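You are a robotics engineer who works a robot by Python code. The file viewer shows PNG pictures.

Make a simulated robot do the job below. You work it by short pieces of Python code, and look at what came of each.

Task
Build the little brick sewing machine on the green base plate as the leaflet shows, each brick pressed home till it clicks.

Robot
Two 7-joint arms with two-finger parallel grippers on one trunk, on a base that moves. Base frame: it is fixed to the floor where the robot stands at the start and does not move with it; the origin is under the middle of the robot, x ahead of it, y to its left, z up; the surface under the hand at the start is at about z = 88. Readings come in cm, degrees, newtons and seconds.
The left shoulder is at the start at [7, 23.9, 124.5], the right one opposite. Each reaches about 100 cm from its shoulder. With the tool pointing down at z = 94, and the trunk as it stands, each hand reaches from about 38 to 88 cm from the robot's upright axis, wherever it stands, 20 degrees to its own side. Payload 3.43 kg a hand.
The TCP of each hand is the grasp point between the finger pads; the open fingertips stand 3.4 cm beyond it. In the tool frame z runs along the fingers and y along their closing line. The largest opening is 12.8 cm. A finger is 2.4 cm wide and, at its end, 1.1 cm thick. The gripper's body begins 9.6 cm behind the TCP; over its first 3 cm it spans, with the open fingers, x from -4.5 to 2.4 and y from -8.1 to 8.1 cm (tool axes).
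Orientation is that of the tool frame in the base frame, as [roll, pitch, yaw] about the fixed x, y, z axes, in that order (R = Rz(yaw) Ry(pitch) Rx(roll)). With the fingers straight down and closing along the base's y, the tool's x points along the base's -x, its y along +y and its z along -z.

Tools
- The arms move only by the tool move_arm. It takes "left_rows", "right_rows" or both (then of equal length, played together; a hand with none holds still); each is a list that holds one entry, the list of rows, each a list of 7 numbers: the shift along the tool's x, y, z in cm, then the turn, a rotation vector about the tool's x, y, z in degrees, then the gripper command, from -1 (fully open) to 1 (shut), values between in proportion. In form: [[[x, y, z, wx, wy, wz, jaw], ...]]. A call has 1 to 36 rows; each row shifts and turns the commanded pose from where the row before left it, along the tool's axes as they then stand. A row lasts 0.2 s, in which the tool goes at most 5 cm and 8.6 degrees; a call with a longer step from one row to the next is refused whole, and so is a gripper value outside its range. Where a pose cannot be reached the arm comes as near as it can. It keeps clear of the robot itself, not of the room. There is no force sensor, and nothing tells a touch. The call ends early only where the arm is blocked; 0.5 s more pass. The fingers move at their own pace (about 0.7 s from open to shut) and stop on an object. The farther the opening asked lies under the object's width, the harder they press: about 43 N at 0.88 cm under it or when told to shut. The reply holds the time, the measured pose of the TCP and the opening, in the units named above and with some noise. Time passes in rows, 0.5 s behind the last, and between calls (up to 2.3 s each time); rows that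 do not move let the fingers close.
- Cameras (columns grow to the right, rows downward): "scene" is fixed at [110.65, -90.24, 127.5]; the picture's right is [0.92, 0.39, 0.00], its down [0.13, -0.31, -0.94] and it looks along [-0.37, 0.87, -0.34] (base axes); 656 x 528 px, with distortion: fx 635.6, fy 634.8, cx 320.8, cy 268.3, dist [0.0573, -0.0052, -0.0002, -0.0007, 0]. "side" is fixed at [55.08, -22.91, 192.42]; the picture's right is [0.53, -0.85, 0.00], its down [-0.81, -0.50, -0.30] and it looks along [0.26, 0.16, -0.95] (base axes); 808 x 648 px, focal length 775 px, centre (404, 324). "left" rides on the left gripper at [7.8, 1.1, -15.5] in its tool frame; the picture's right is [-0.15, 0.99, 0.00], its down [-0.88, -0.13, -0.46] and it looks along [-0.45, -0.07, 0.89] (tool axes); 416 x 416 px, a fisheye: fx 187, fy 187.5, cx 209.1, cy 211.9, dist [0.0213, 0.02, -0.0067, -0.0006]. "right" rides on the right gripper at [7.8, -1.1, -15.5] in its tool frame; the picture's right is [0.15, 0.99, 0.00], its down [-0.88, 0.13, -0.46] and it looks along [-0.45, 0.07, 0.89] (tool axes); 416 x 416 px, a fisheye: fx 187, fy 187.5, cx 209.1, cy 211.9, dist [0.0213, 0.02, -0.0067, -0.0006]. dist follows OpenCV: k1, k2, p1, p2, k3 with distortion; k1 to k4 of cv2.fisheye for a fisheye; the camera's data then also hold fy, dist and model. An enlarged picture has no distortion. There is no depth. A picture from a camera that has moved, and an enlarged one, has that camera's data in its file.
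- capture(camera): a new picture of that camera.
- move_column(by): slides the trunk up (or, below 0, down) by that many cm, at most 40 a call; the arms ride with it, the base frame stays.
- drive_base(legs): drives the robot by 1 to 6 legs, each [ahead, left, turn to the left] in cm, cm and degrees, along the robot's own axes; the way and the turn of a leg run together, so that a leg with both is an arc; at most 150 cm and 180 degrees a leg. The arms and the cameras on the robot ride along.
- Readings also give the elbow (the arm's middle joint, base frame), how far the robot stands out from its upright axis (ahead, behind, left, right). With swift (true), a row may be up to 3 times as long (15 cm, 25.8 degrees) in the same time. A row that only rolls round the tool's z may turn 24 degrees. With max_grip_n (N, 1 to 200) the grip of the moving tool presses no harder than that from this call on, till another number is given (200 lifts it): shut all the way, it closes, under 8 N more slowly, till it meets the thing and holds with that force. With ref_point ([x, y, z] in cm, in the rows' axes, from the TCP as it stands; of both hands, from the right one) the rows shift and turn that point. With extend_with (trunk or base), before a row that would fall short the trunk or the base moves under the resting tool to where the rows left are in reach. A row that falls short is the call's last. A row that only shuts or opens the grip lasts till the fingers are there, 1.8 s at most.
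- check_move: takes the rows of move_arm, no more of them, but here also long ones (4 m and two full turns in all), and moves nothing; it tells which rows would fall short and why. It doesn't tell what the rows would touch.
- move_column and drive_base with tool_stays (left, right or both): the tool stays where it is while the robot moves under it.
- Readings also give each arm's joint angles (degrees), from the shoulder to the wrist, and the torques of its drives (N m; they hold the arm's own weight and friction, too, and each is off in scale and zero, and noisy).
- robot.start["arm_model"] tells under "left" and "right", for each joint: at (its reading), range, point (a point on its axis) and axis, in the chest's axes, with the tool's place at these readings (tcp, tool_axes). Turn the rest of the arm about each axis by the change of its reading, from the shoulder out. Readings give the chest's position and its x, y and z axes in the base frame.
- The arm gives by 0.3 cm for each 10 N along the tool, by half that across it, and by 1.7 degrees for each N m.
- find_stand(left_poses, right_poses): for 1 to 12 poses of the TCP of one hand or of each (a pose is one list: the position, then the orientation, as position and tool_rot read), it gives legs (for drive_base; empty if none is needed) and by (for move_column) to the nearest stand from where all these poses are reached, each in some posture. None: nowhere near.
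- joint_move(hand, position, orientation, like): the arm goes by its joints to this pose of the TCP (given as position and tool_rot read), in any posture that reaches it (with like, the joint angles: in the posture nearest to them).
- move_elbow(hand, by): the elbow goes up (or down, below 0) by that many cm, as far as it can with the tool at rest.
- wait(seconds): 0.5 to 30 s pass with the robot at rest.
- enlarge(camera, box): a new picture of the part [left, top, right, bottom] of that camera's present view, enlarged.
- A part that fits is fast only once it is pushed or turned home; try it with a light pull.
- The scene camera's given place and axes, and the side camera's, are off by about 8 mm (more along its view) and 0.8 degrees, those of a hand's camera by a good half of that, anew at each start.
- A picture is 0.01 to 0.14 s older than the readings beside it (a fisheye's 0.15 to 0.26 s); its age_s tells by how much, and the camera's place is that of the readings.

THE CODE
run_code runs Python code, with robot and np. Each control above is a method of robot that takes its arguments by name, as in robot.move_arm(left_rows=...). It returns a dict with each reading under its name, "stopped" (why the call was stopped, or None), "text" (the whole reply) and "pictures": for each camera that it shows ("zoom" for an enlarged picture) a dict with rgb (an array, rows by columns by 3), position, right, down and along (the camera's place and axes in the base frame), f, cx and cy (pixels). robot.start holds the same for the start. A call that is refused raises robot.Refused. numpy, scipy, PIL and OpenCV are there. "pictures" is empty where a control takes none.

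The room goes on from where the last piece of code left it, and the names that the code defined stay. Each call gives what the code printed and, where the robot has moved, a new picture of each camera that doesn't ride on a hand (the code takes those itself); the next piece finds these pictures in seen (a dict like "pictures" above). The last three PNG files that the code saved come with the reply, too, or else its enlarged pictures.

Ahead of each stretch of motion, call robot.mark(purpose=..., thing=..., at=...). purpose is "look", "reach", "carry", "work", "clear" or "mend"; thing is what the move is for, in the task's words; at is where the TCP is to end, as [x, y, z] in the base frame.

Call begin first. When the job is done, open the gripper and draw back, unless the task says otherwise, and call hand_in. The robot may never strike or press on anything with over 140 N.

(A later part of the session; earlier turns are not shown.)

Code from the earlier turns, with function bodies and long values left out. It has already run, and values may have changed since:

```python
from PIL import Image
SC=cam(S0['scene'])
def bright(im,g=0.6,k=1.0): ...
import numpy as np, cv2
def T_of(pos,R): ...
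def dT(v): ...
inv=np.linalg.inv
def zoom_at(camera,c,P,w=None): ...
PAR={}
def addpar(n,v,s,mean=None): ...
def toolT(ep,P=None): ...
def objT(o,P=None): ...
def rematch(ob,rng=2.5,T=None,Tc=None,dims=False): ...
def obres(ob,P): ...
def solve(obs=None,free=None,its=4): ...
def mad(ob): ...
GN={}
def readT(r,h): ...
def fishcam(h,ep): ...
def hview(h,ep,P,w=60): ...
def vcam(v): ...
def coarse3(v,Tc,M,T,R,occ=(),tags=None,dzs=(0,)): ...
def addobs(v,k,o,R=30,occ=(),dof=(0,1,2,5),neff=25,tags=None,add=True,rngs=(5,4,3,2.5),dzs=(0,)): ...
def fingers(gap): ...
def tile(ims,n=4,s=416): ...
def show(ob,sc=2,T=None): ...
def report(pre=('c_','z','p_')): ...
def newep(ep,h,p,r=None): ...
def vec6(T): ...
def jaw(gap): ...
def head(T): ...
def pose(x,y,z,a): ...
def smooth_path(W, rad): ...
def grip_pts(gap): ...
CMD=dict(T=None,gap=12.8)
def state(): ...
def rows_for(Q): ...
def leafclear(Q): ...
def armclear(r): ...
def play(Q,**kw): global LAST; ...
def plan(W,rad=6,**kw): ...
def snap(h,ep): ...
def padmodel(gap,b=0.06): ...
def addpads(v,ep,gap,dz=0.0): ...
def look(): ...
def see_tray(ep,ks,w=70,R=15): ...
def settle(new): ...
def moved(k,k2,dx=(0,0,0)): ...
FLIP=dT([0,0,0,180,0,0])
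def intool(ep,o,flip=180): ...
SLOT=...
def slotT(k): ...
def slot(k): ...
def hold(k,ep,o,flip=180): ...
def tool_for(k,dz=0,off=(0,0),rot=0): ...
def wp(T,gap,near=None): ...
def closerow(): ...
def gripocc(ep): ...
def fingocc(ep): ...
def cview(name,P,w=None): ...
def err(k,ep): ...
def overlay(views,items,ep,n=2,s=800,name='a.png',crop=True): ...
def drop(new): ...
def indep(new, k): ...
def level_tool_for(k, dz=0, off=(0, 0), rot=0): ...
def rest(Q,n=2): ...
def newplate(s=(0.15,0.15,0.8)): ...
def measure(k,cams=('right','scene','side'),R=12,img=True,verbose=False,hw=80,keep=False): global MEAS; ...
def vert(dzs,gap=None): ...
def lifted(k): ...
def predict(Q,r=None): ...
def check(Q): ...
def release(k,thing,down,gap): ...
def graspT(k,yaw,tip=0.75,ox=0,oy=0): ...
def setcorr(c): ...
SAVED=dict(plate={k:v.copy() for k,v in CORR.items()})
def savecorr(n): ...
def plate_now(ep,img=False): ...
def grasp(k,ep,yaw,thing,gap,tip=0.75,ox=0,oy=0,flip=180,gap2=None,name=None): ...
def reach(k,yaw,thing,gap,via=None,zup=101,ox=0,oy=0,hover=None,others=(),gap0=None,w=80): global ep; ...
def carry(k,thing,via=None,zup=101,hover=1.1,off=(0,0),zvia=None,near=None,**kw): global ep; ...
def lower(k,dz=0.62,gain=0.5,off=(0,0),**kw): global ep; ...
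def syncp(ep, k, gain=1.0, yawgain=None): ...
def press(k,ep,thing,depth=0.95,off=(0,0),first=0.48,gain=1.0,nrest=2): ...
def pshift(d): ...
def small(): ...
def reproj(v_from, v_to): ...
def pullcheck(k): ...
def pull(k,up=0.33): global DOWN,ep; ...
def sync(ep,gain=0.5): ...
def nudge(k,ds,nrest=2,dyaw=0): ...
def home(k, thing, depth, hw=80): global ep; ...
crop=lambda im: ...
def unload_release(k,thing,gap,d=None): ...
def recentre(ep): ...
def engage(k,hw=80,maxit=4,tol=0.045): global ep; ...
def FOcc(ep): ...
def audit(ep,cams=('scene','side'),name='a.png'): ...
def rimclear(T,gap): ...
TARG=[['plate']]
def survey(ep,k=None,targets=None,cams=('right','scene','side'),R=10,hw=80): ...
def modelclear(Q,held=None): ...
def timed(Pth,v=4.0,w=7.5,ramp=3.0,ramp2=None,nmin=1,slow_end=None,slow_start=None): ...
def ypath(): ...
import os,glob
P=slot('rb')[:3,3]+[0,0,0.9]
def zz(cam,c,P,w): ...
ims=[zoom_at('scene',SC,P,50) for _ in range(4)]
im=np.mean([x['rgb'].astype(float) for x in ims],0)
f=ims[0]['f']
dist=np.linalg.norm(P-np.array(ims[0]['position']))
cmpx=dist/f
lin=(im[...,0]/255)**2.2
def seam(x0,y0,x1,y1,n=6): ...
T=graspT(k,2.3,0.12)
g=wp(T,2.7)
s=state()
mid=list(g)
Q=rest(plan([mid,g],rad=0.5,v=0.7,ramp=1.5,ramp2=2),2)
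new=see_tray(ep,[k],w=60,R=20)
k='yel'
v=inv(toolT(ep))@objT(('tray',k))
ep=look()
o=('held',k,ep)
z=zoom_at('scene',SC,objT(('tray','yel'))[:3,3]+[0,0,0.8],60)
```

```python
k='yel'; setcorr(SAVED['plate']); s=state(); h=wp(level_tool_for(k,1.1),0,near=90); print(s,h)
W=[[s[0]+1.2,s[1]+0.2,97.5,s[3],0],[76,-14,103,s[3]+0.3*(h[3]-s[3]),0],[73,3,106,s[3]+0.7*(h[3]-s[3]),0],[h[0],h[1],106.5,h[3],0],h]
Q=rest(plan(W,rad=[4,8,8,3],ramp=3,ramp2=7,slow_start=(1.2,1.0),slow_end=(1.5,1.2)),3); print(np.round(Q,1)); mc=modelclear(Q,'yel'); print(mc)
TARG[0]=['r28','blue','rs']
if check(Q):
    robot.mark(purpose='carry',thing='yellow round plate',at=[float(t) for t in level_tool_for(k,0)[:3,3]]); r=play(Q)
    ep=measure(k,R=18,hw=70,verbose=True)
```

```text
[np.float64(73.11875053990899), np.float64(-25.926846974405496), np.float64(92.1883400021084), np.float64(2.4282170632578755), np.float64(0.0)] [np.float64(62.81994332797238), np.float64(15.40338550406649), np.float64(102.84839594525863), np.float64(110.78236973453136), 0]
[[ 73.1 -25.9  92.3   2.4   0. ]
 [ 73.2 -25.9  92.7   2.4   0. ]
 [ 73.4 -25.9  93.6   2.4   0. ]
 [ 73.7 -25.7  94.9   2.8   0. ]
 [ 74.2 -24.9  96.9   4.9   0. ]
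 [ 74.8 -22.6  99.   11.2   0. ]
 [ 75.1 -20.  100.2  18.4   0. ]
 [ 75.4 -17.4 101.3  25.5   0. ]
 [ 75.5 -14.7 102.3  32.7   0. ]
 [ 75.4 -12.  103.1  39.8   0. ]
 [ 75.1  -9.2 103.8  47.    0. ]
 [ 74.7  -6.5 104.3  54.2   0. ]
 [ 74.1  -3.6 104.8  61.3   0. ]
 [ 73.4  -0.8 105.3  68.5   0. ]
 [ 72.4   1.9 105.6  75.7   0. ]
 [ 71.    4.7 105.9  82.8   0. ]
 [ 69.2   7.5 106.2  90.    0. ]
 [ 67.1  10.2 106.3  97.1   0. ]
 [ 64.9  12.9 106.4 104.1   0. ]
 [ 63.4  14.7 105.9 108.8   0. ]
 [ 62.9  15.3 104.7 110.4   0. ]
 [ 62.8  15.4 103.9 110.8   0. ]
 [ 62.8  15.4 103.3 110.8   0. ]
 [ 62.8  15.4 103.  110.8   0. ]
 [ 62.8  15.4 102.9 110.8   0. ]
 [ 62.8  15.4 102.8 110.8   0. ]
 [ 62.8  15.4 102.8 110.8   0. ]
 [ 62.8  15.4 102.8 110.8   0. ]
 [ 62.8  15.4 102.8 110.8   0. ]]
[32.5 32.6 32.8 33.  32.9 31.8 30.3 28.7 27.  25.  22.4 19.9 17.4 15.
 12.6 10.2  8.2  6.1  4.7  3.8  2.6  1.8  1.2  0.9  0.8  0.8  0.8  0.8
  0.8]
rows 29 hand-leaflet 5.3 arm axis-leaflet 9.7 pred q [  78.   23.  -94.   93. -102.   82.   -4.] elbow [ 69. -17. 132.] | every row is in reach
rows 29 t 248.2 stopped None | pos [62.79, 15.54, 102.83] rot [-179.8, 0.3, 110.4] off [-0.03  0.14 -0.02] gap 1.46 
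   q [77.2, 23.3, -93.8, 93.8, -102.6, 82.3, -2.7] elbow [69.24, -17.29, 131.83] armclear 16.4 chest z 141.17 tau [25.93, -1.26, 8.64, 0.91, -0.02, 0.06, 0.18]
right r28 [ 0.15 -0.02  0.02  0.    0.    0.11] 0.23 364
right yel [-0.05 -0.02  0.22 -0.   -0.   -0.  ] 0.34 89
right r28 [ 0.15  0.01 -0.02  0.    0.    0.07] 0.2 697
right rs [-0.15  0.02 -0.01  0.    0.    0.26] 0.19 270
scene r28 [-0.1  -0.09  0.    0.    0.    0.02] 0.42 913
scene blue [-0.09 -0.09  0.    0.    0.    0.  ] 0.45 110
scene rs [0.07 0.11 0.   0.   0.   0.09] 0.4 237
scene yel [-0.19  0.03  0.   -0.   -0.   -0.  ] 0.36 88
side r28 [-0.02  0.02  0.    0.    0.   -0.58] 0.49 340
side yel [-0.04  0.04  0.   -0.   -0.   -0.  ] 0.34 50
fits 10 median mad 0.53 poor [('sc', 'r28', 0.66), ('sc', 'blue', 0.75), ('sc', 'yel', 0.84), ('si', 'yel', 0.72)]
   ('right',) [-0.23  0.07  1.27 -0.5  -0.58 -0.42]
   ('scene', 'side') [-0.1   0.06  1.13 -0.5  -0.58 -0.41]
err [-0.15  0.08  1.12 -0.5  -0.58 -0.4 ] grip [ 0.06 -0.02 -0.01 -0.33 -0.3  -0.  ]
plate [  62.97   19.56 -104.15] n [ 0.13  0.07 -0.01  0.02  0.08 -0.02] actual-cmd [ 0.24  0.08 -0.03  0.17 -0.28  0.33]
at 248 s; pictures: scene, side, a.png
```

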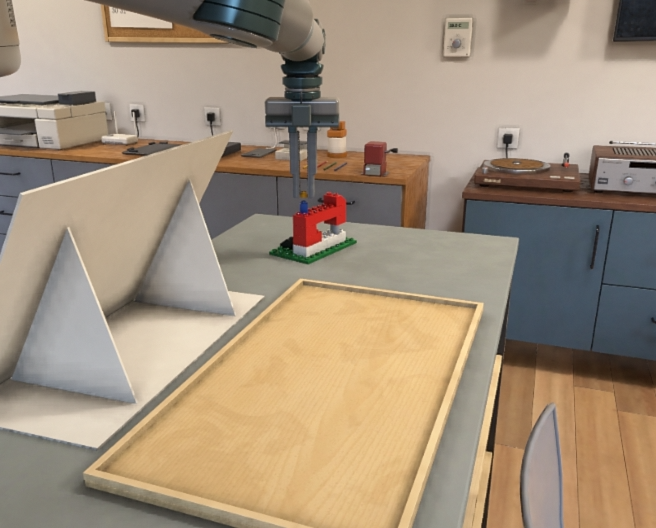

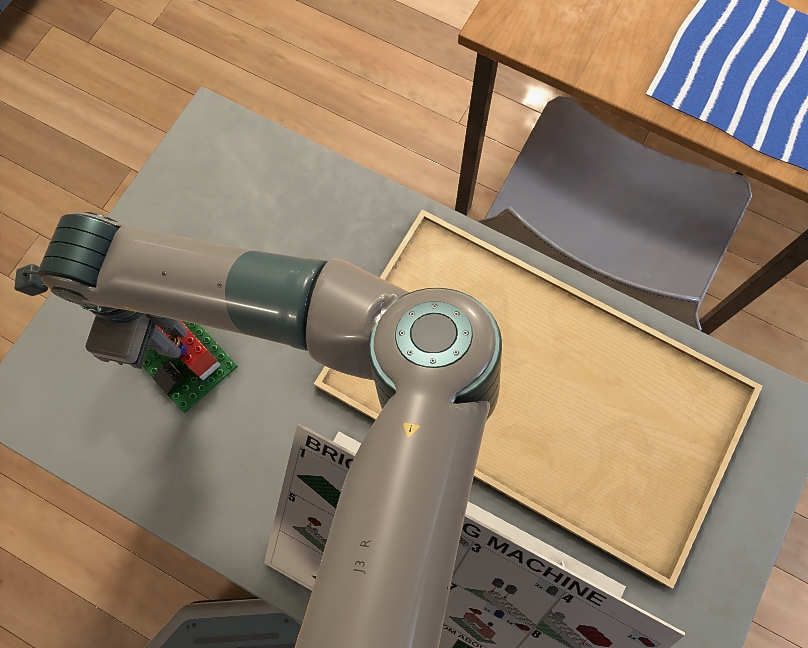

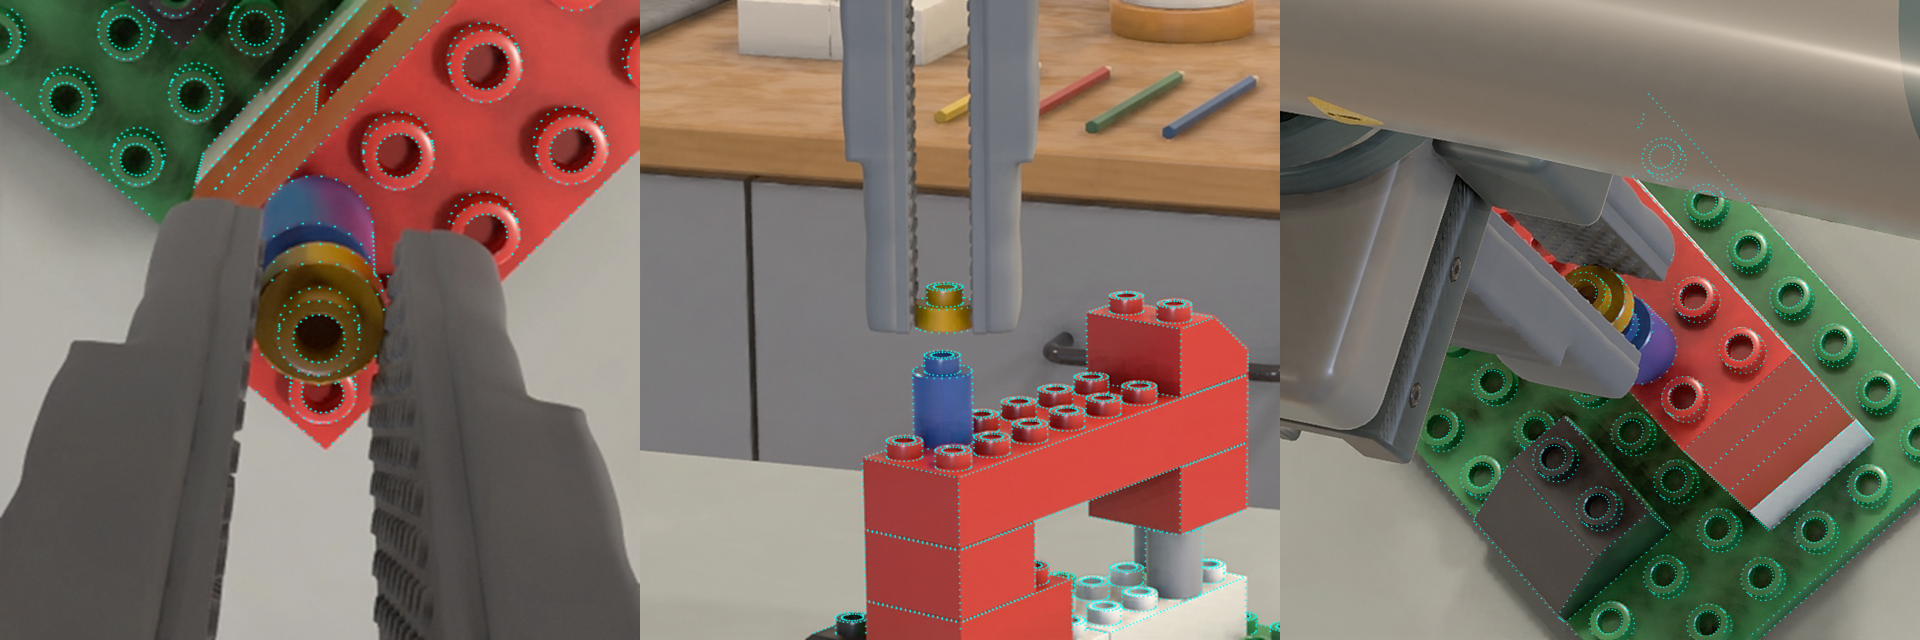

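```python
ok=engage('yel',hw=70,maxit=1)
views=MEAS[2]; overlay([v for i,v in enumerate(views) if i!=1],MEAS[3],ep,n=3,s=640,name='b.png')
z=zoom_at('scene',SC,slot('yel')[:3,3]+[0,0,0.3],40); Image.fromarray(bright(z['rgb'],0.7)).save('a.png')
```

```text
rows 6 t 249.5 stopped None | pos [62.8, 15.56, 102.17] rot [-179.8, 0.3, 110.4] off [0.01 0.16 0.13] gap 1.46 
   q [76.7, 23.1, -94.0, 93.3, -103.1, 81.8, -2.9] elbow [69.33, -17.43, 131.65] armclear 16.0 chest z 141.18 tau [24.84, -2.13, 8.47, 0.89, -0.06, -0.23, 0.1]
fits 9 median mad 0.43 poor []
   ('right',) [-0.1   0.05  0.54 -0.38 -0.3  -0.44]
   ('scene', 'side') [-0.04  0.05  0.41 -0.38 -0.3  -0.39]
err [-0.05  0.05  0.41 -0.38 -0.3  -0.45] grip [ 0.03 -0.02  0.04 -0.26  0.01 -0.  ]
plate [  62.95   19.58 -104.14] n [ 0.07  0.07 -0.03  0.01  0.02 -0.  ] actual-cmd [ 0.13  0.08 -0.08  0.12 -0.3   0.37]
not engaged
at 250 s; pictures: scene, side, b.png, a.png
```

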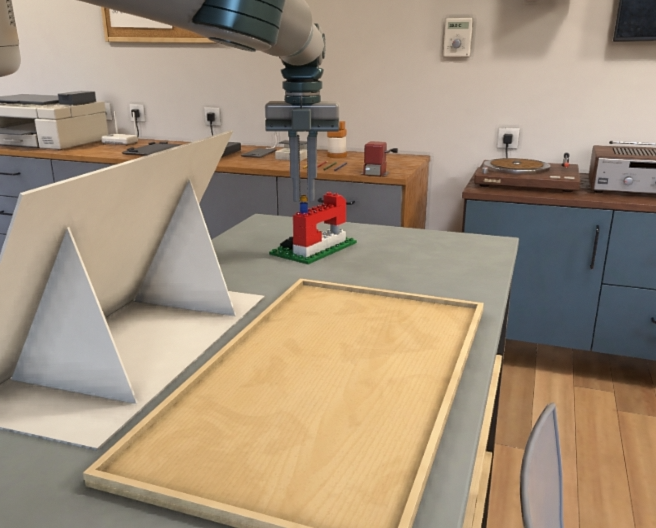

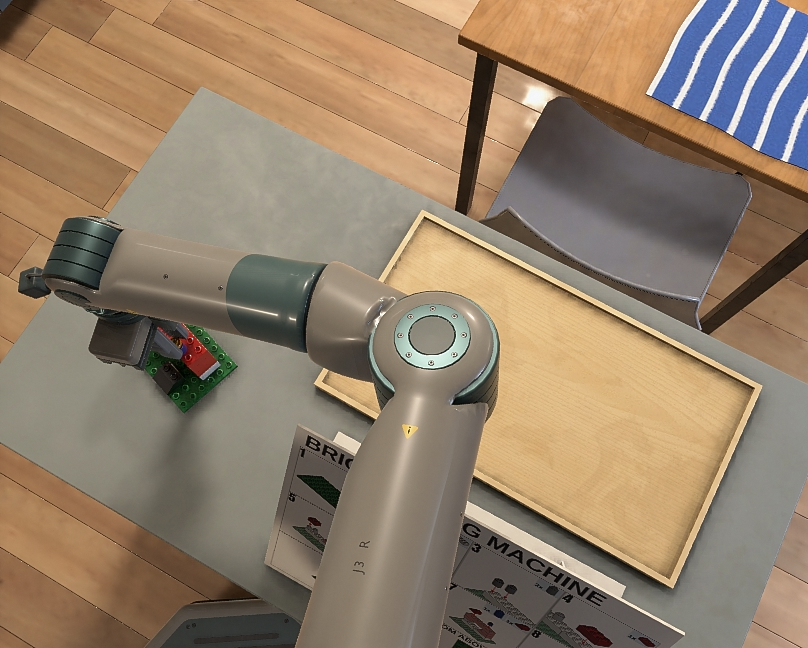

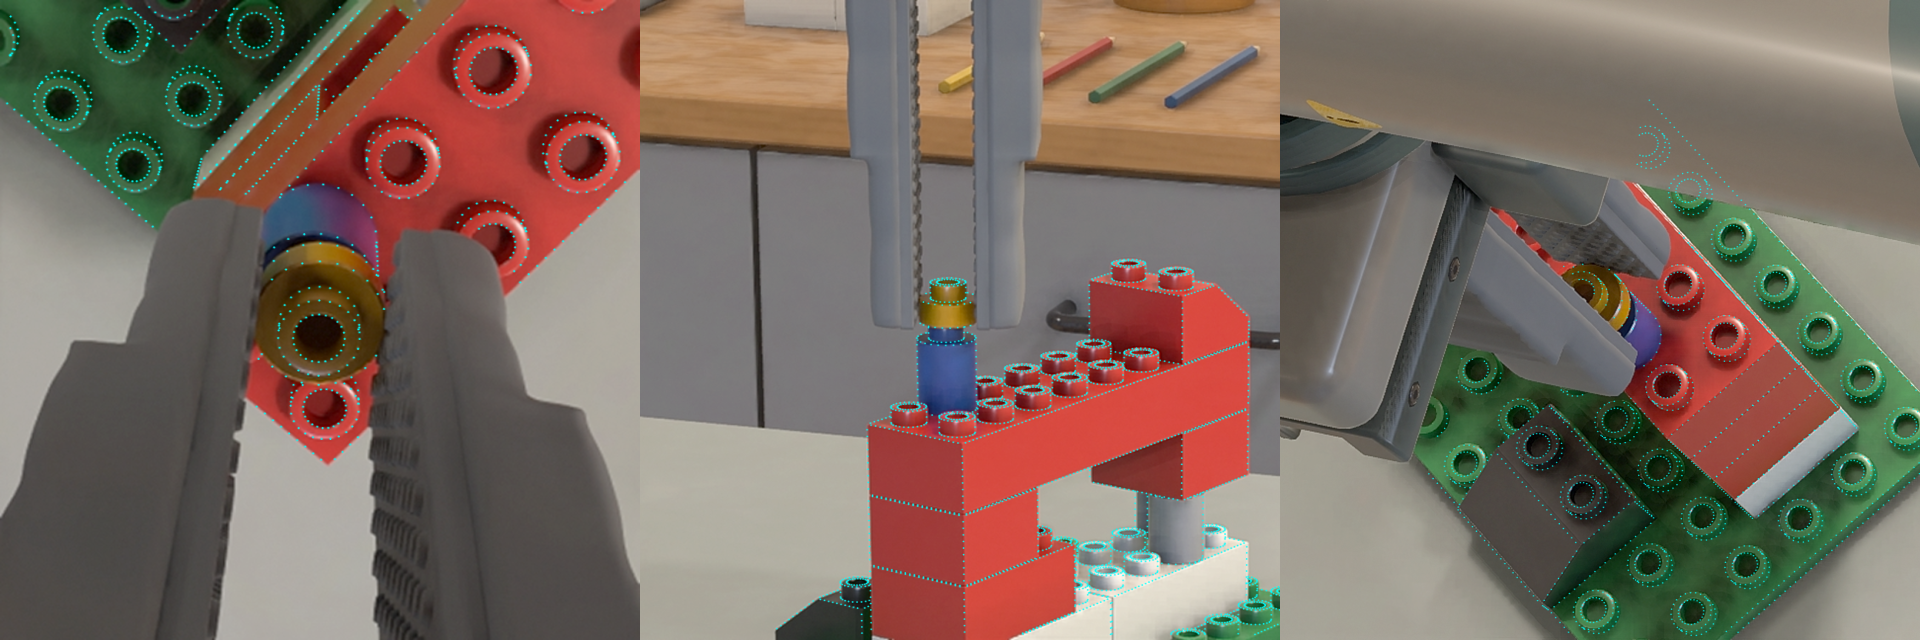

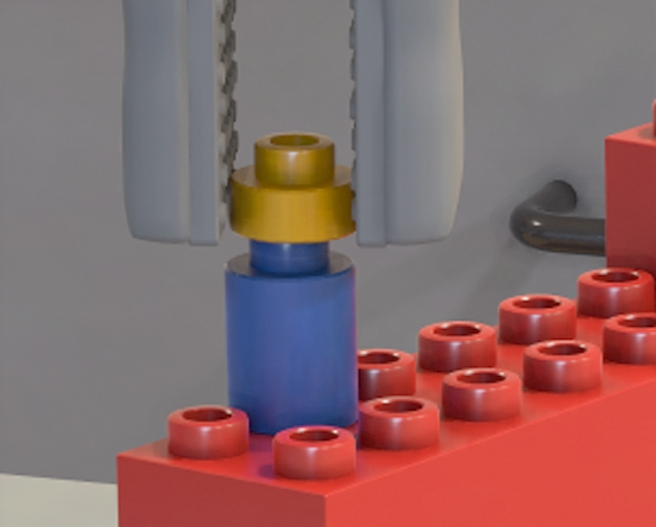

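```python
ok=engage('yel',hw=70,maxit=1)
views=MEAS[2]; overlay([v for i,v in enumerate(views) if i!=1],MEAS[3],ep,n=3,s=640,name='b.png')
z=zoom_at('scene',SC,slot('yel')[:3,3]+[0,0,0.3],40); Image.fromarray(bright(z['rgb'],0.7)).save('a.png')
```

```text
rows 5 t 250.6 stopped None | pos [62.67, 15.5, 101.92] rot [-179.9, 0.2, 110.4] off [-0.09  0.17  0.01] gap 1.46 
   q [76.6, 23.2, -94.1, 93.6, -103.3, 81.7, -2.8] elbow [69.43, -17.17, 131.61] armclear 15.9 chest z 141.18 tau [24.06, -0.91, 8.58, 1.17, 0.05, 0.05, 0.21]
fits 9 median mad 0.45 poor [('si', 'yel', 0.73)]
   ('right',) [-0.08 -0.03  0.46 -0.39  0.14 -0.44]
   ('scene', 'side') [-0.01 -0.03  0.31 -0.39  0.14 -0.45]
err [-0.01 -0.03  0.31 -0.39  0.14 -0.48] grip [ 0.02 -0.02  0.04 -0.37  0.41  0.  ]
plate [  62.95   19.58 -104.13] n [ 0.04  0.02  0.01  0.01  0.02 -0.01] actual-cmd [ 0.14  0.06 -0.11  0.03 -0.27  0.39]
engaged
at 251 s; pictures: scene, side, b.png, a.png
```

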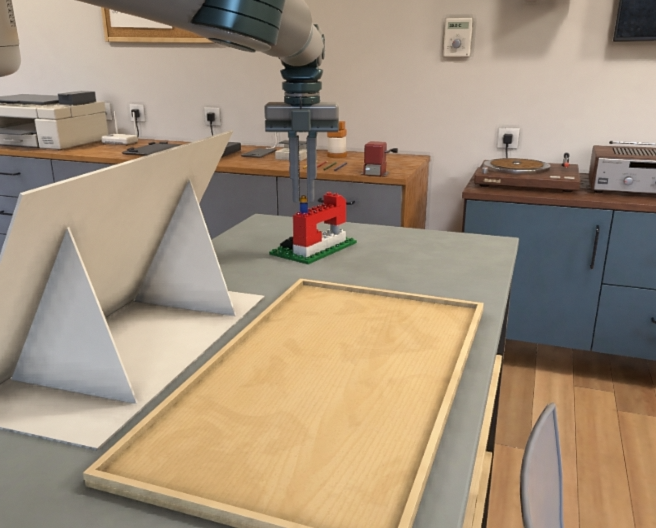

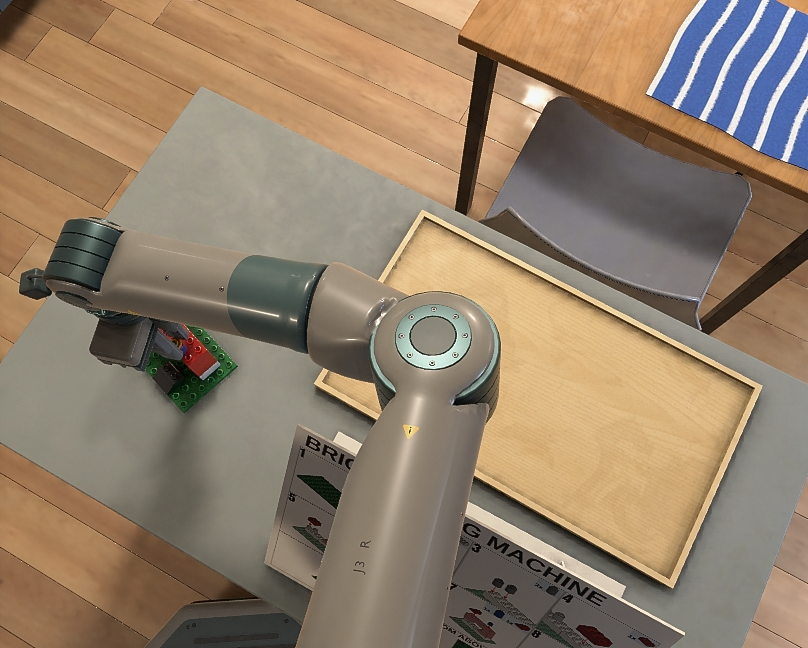

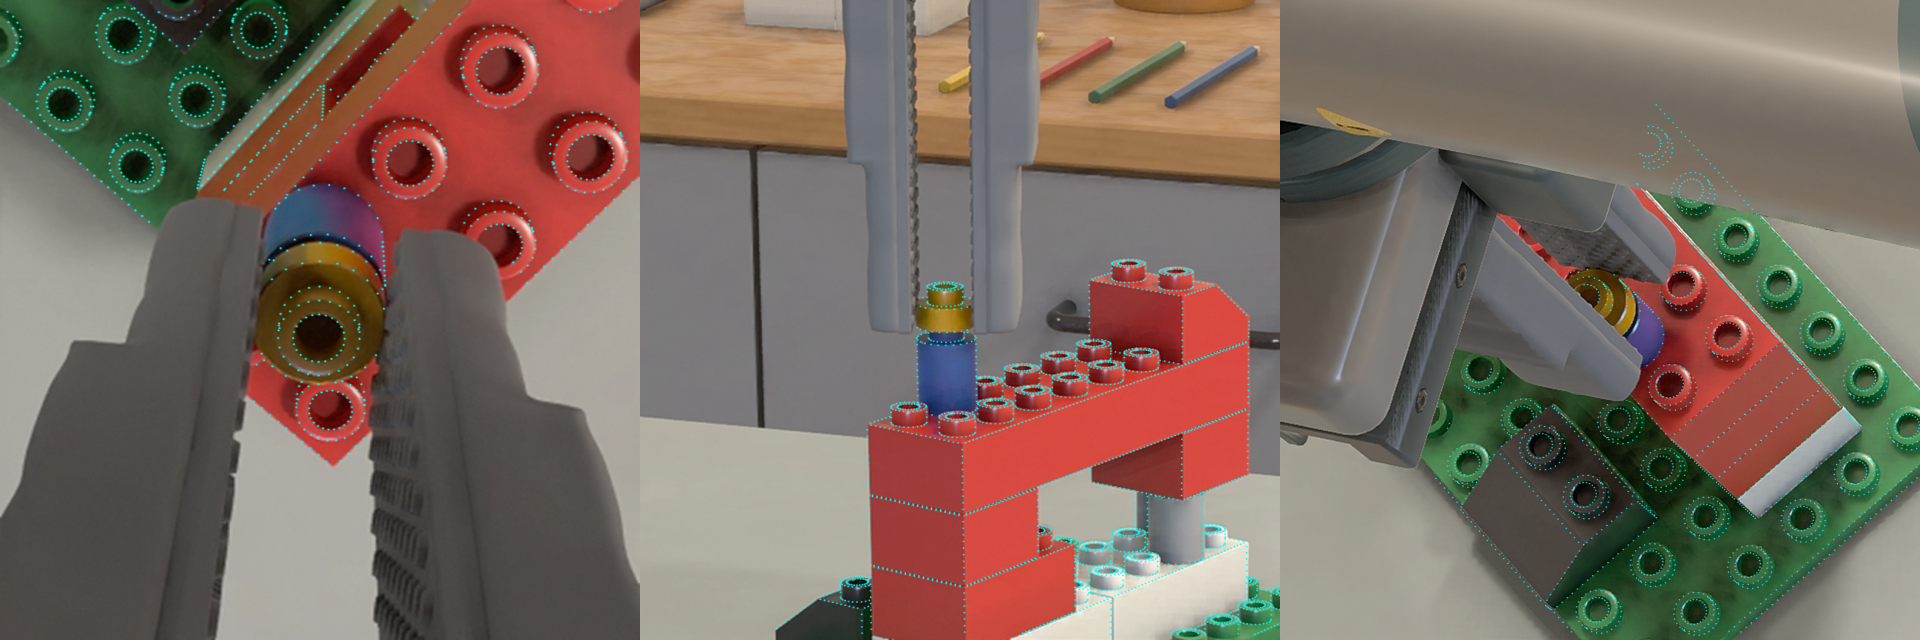

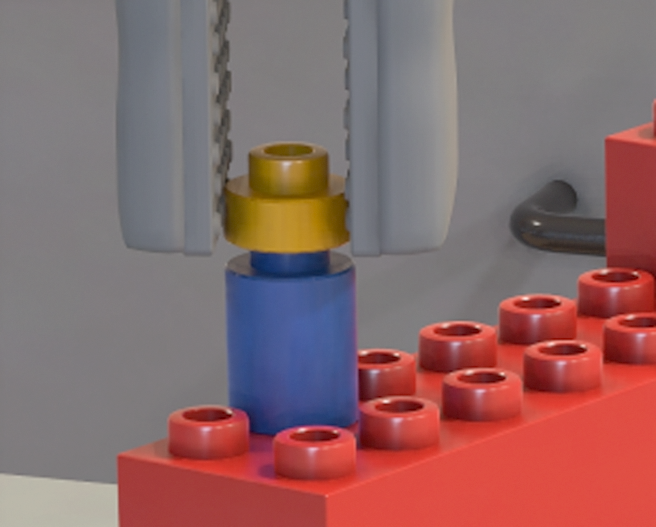

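```python
ok=home('yel','yellow round plate',0.5,hw=70)
views=MEAS[2]; overlay([v for i,v in enumerate(views) if i!=1],MEAS[3],ep,n=3,s=640,name='b.png')
z=zoom_at('scene',SC,slot('yel')[:3,3]+[0,0,0.3],40); Image.fromarray(bright(z['rgb'],0.7)).save('a.png')
```

```text
rows 6 t 251.9 stopped None | pos [62.88, 15.41, 101.69] rot [179.9, 0.3, 110.4] off [0.12 0.08 0.48] gap 1.46 
   q [76.3, 23.0, -94.2, 93.1, -103.5, 81.5, -2.9] elbow [69.27, -17.18, 131.41] armclear 15.6 chest z 141.14 tau [21.1, -2.37, 5.94, 0.37, -0.26, -0.52, 0.2]
fits 9 median mad 0.48 poor []
   ('right',) [-0.03 -0.03  0.05 -0.53  0.01 -0.46]
   ('scene', 'side') [-0.02 -0.04 -0.01 -0.53  0.01 -0.45]
err [-0.01 -0.03  0.   -0.53  0.01 -0.49] grip [ 0.02 -0.03  0.04 -0.6   0.25  0.  ]
plate [  62.94   19.59 -104.1 ] n [ 0.06 -0.02  0.01  0.    0.01 -0.01] actual-cmd [ 0.15  0.05 -0.51 -0.07 -0.24  0.38]
home True
at 252 s; pictures: scene, side, b.png, a.png
```

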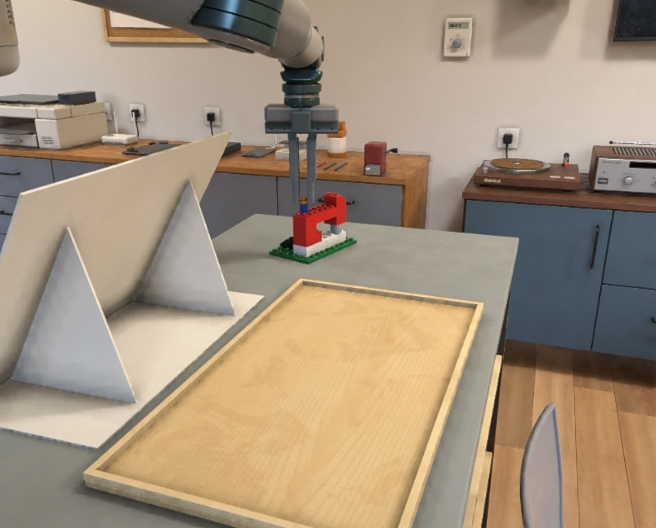

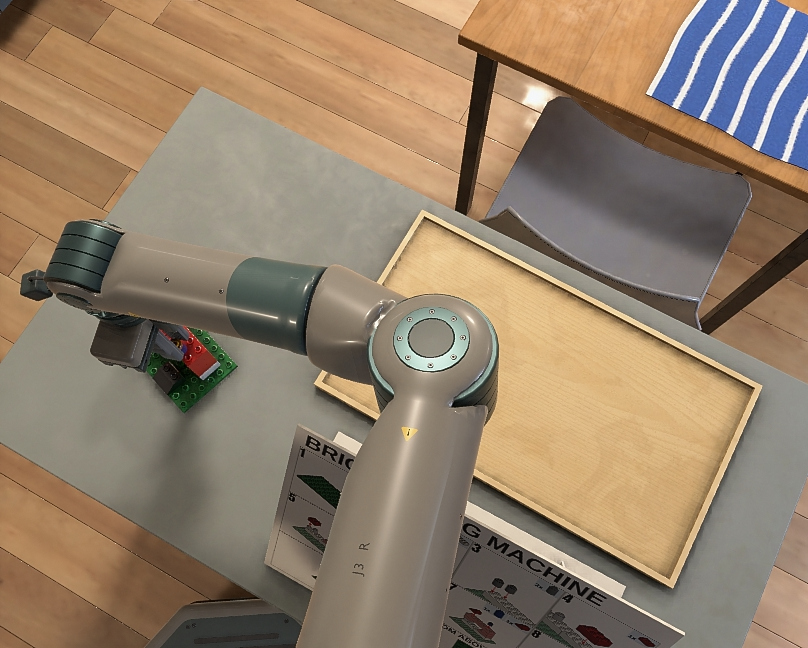

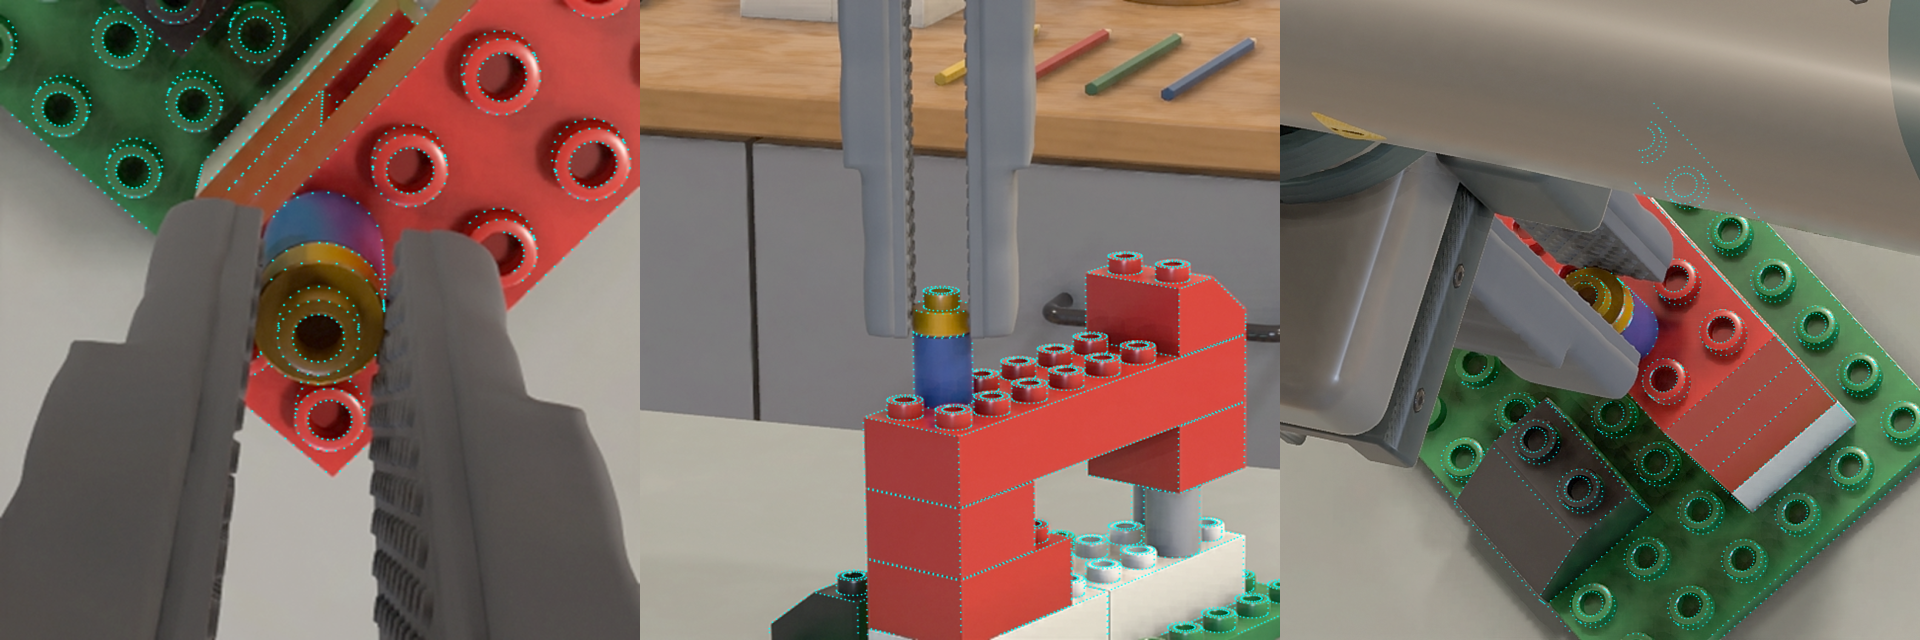

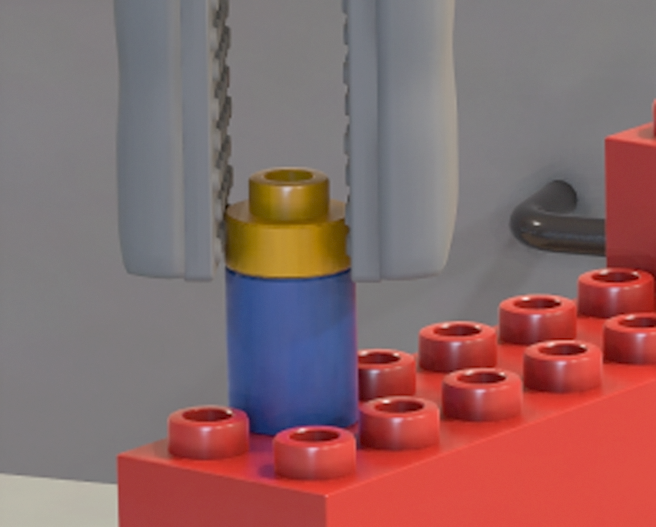

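```python
z0=z; res=pull('yel',0.2)
z=zoom_at('scene',SC,slot('yel')[:3,3]+[0,0,0.3],40); Image.fromarray(bright(np.hstack([z0['rgb'],z['rgb']]),0.7)).save('b.png')
print(vec6(inv(CMD['T'])@toolT(ep)))
```

```text
rows 5 t 253.0 stopped None | pos [62.81, 15.56, 101.97] rot [-179.9, 0.2, 110.4] off [0.05 0.23 0.06] gap 1.46 
   q [76.4, 23.2, -94.1, 93.4, -103.3, 81.7, -2.8] elbow [69.25, -17.68, 131.35] armclear 15.7 chest z 141.22 tau [26.95, -2.07, 9.1, 0.77, -0.08, 0.16, 0.09]
scene plate moved in picture by (-1, -1) px = up 0.03 cm corr 0.93
right plate moved in picture by (-1, 2) px  corr 0.985
[ 0.2   0.09 -0.06  0.12 -0.27  0.38]
at 253 s; pictures: scene, side, a.png, b.png
```

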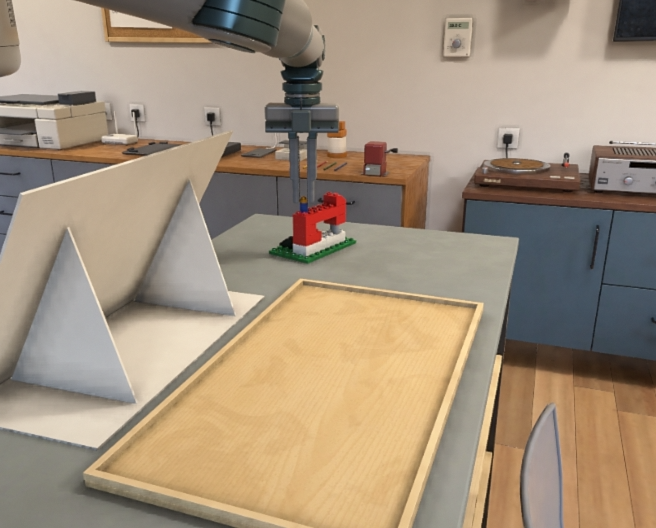

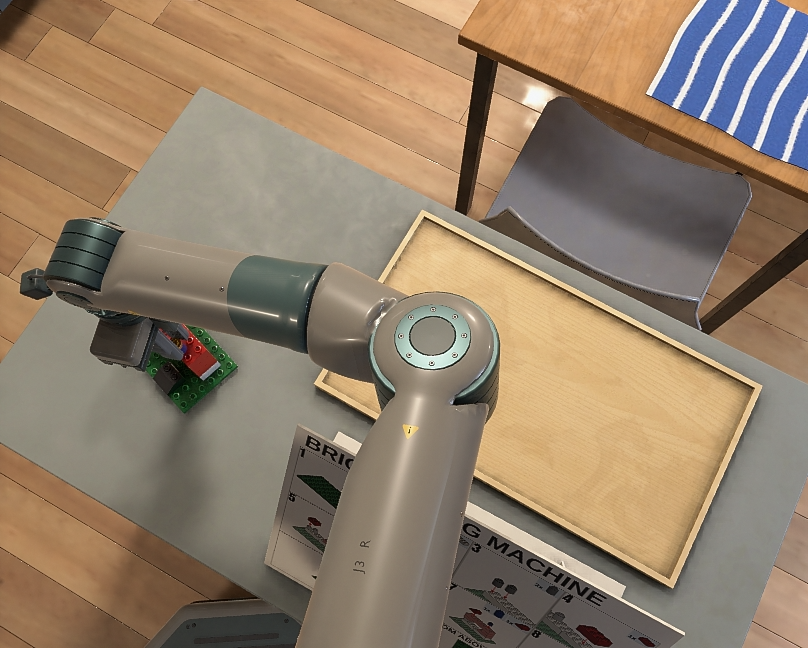

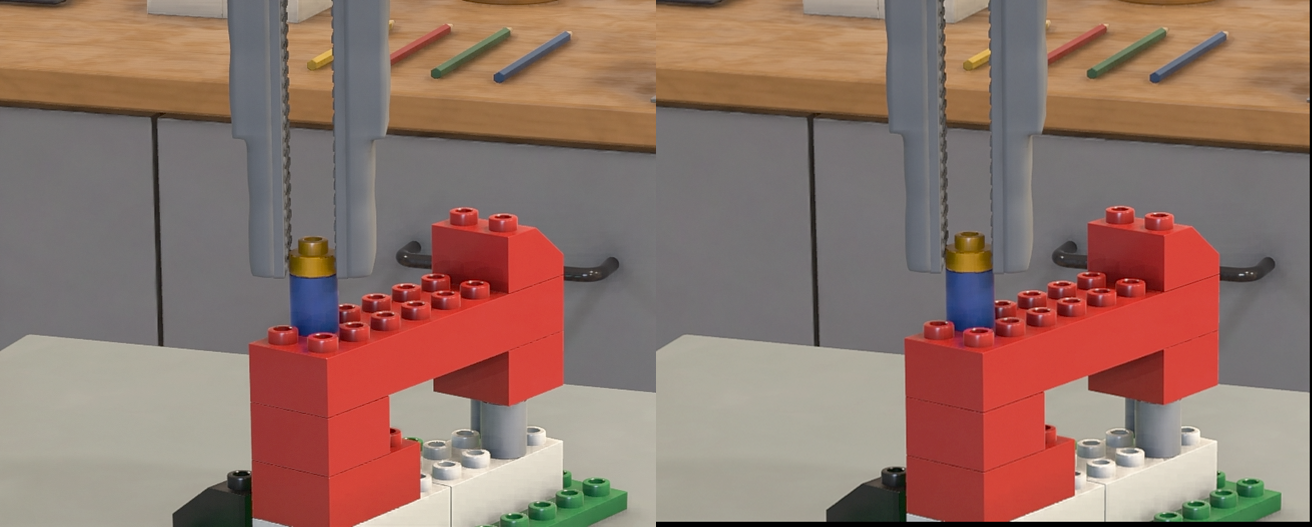

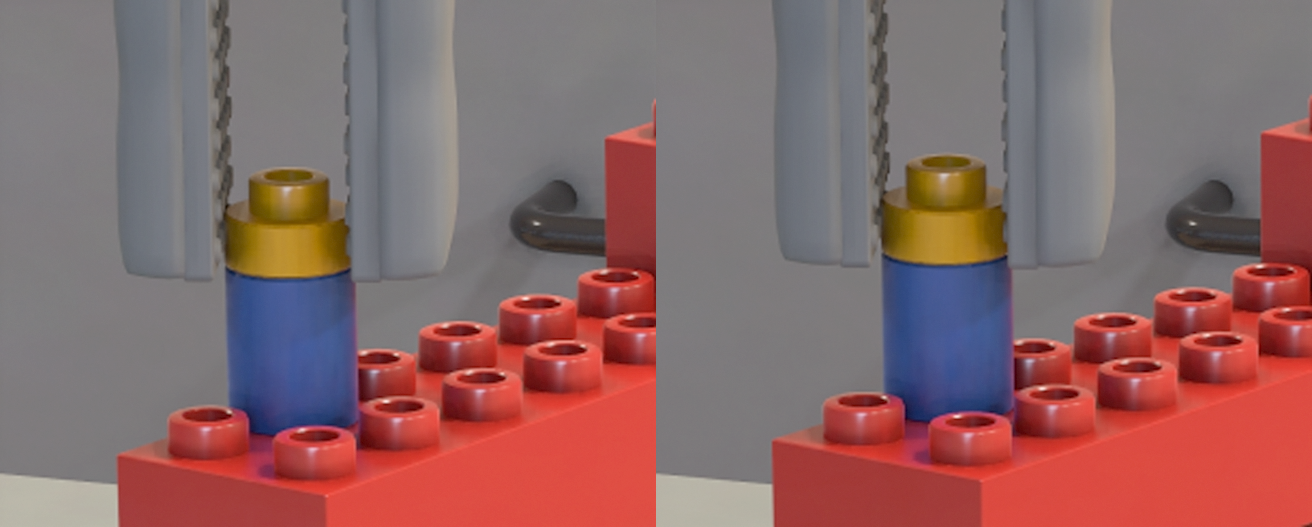

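```python
r=play(vert([-0.15,-0.3,-0.5,-0.68,-0.68,-0.68,-0.68]))
ep=measure('yel',hw=70,img=False)
z=zoom_at('scene',SC,slot('yel')[:3,3]+[0,0,0.3],40); Image.fromarray(bright(np.hstack([z0['rgb'],z['rgb']]),0.7)).save('b.png')
```

```text
rows 7 t 254.5 stopped None | pos [62.71, 15.46, 101.81] rot [180.0, 0.2, 110.4] off [-0.05  0.13  0.58] gap 1.46 
   q [76.2, 23.0, -94.1, 93.1, -103.5, 81.5, -3.0] elbow [69.1, -17.22, 131.42] armclear 15.6 chest z 141.25 tau [22.47, -1.49, 5.28, 0.07, -0.35, -0.64, 0.28]
fits 9 median mad 0.39 poor [('si', 'yel', 0.59)]
   ('right',) [-0.04 -0.02  0.06 -0.37  0.17 -0.41]
   ('scene', 'side') [-0.02 -0.02 -0.01 -0.37  0.17 -0.42]
err [-0.01 -0.02 -0.   -0.37  0.17 -0.45] grip [ 0.02 -0.02  0.04 -0.39  0.42  0.  ]
plate [  62.9    19.57 -104.16] n [ 0.05  0.01  0.08  0.01  0.01 -0.  ] actual-cmd [ 0.15  0.   -0.48 -0.02 -0.25  0.39]
at 255 s; pictures: scene, side, b.png
```

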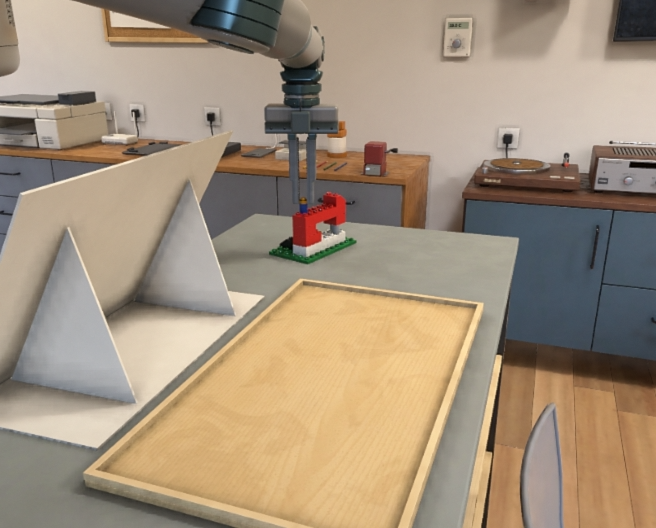

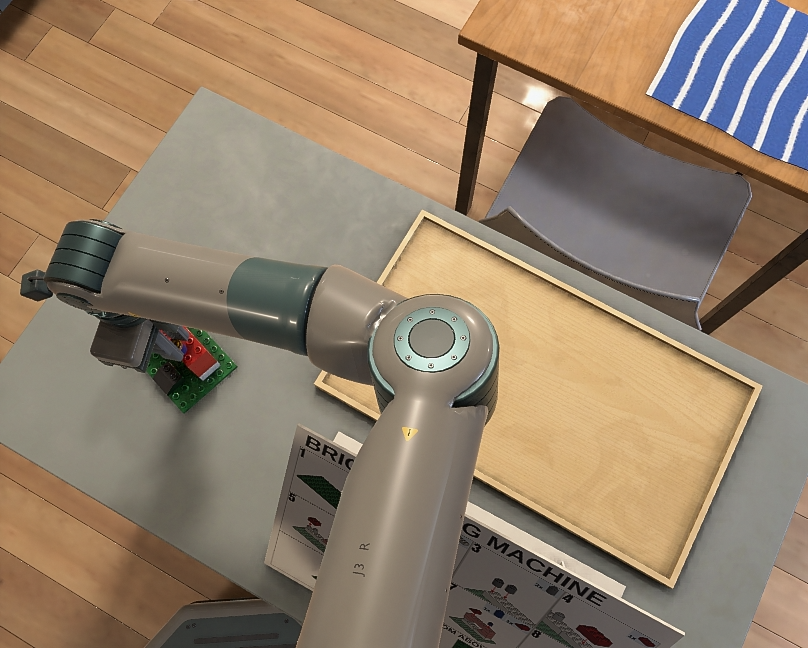

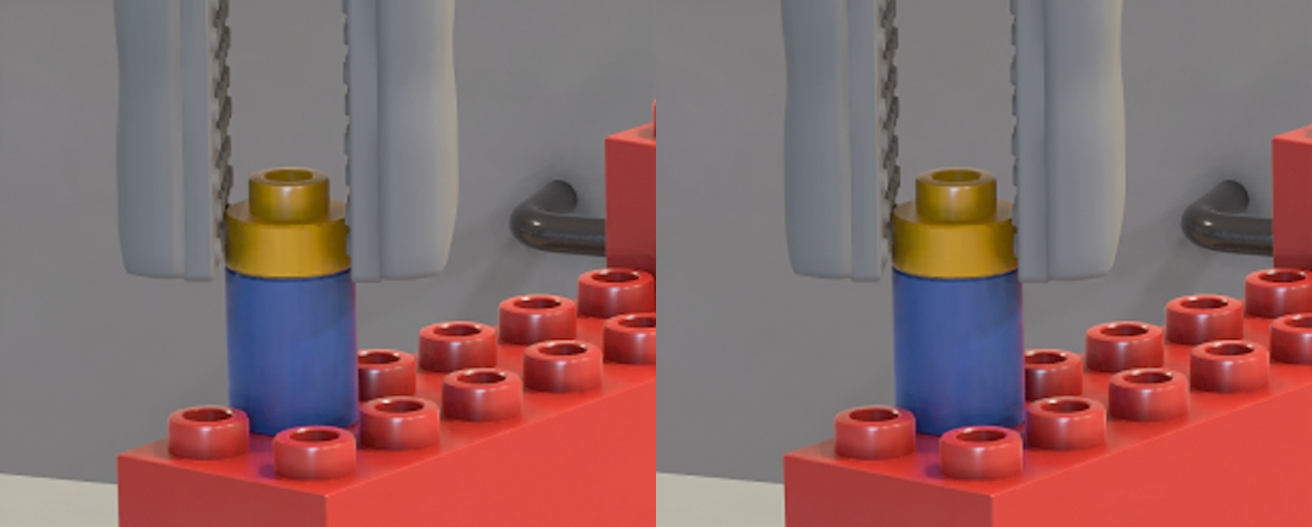

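```python
def avgzoom(cam,c,P,w,n=3):
    ims=[zoom_at(cam,c,P,w) for _ in range(n)]; return np.mean([x['rgb'].astype(float) for x in ims],0).astype(np.uint8),ims[0]
a,za=avgzoom('scene',SC,slot('ra')[:3,3]+[0,0,3.0],45); b,zb=avgzoom('scene',SC,slot('ra')[:3,3]+[0,0,-1.8],45)
n=min(a.shape[0],b.shape[0]); im=bright(np.hstack([a[:n],b[:n]]),0.75)
Image.fromarray(im).resize((im.shape[1]*3//2,n*3//2),Image.BICUBIC).save('a.png')
```

```text
at 255 s; pictures: a.png
```

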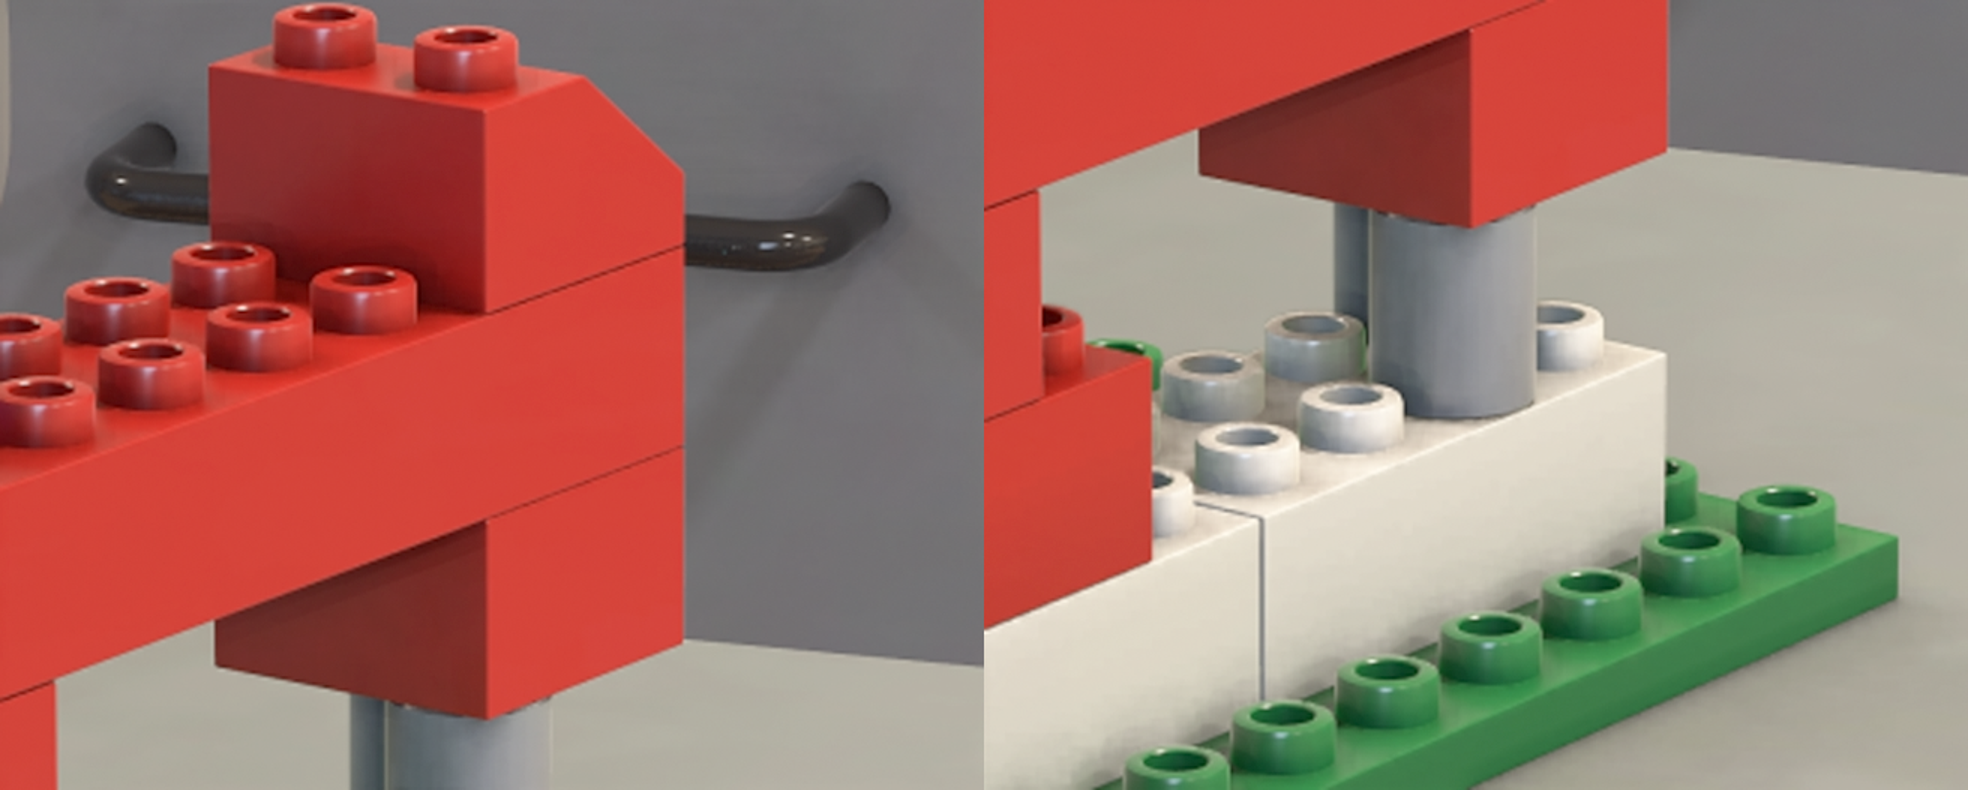

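```python
Pz=slot('ra')[:3,3]+[0,0,3.0]; cmpx=np.linalg.norm(Pz-np.array(za['position']))/za['f']; lin=(a[...,0].astype(float)/255)**2.2
print(cmpx)
print('rs/r28 back, inner->outer',seam(330,206,451,164)); print('ra/r28 back',seam(331,344,451,299))
Pz=slot('rb')[:3,3]+[0,0,0.9]; c_,zc=avgzoom('scene',SC,Pz,50); cmpx=np.linalg.norm(Pz-np.array(zc['position']))/zc['f']; lin=(c_[...,0].astype(float)/255)**2.2
Image.fromarray(bright(c_,0.75)).save('a.png')
import json
fs=sorted([f for f in os.listdir('pics') if f.endswith('.json')],key=lambda f:int(f.split('_')[0])); print(open('pics/'+fs[-1]).read())
```

```text
0.013993667915518449
rs/r28 back, inner->outer [0.29 0.26 0.27 0.26 0.26 0.25]
ra/r28 back [0.21 0.2  0.2  0.2  0.19 0.2 ]
{"position": [110.65, -90.24, 127.5], "right": [0.9207, 0.3903, 0.0], "down": [0.1327, -0.3131, -0.9404], "along": [-0.367, 0.8658, -0.3401], "f": 8178.3, "cx": 518.4, "cy": 737.6, "age_s": 0.08}
at 255 s; pictures: a.png
```

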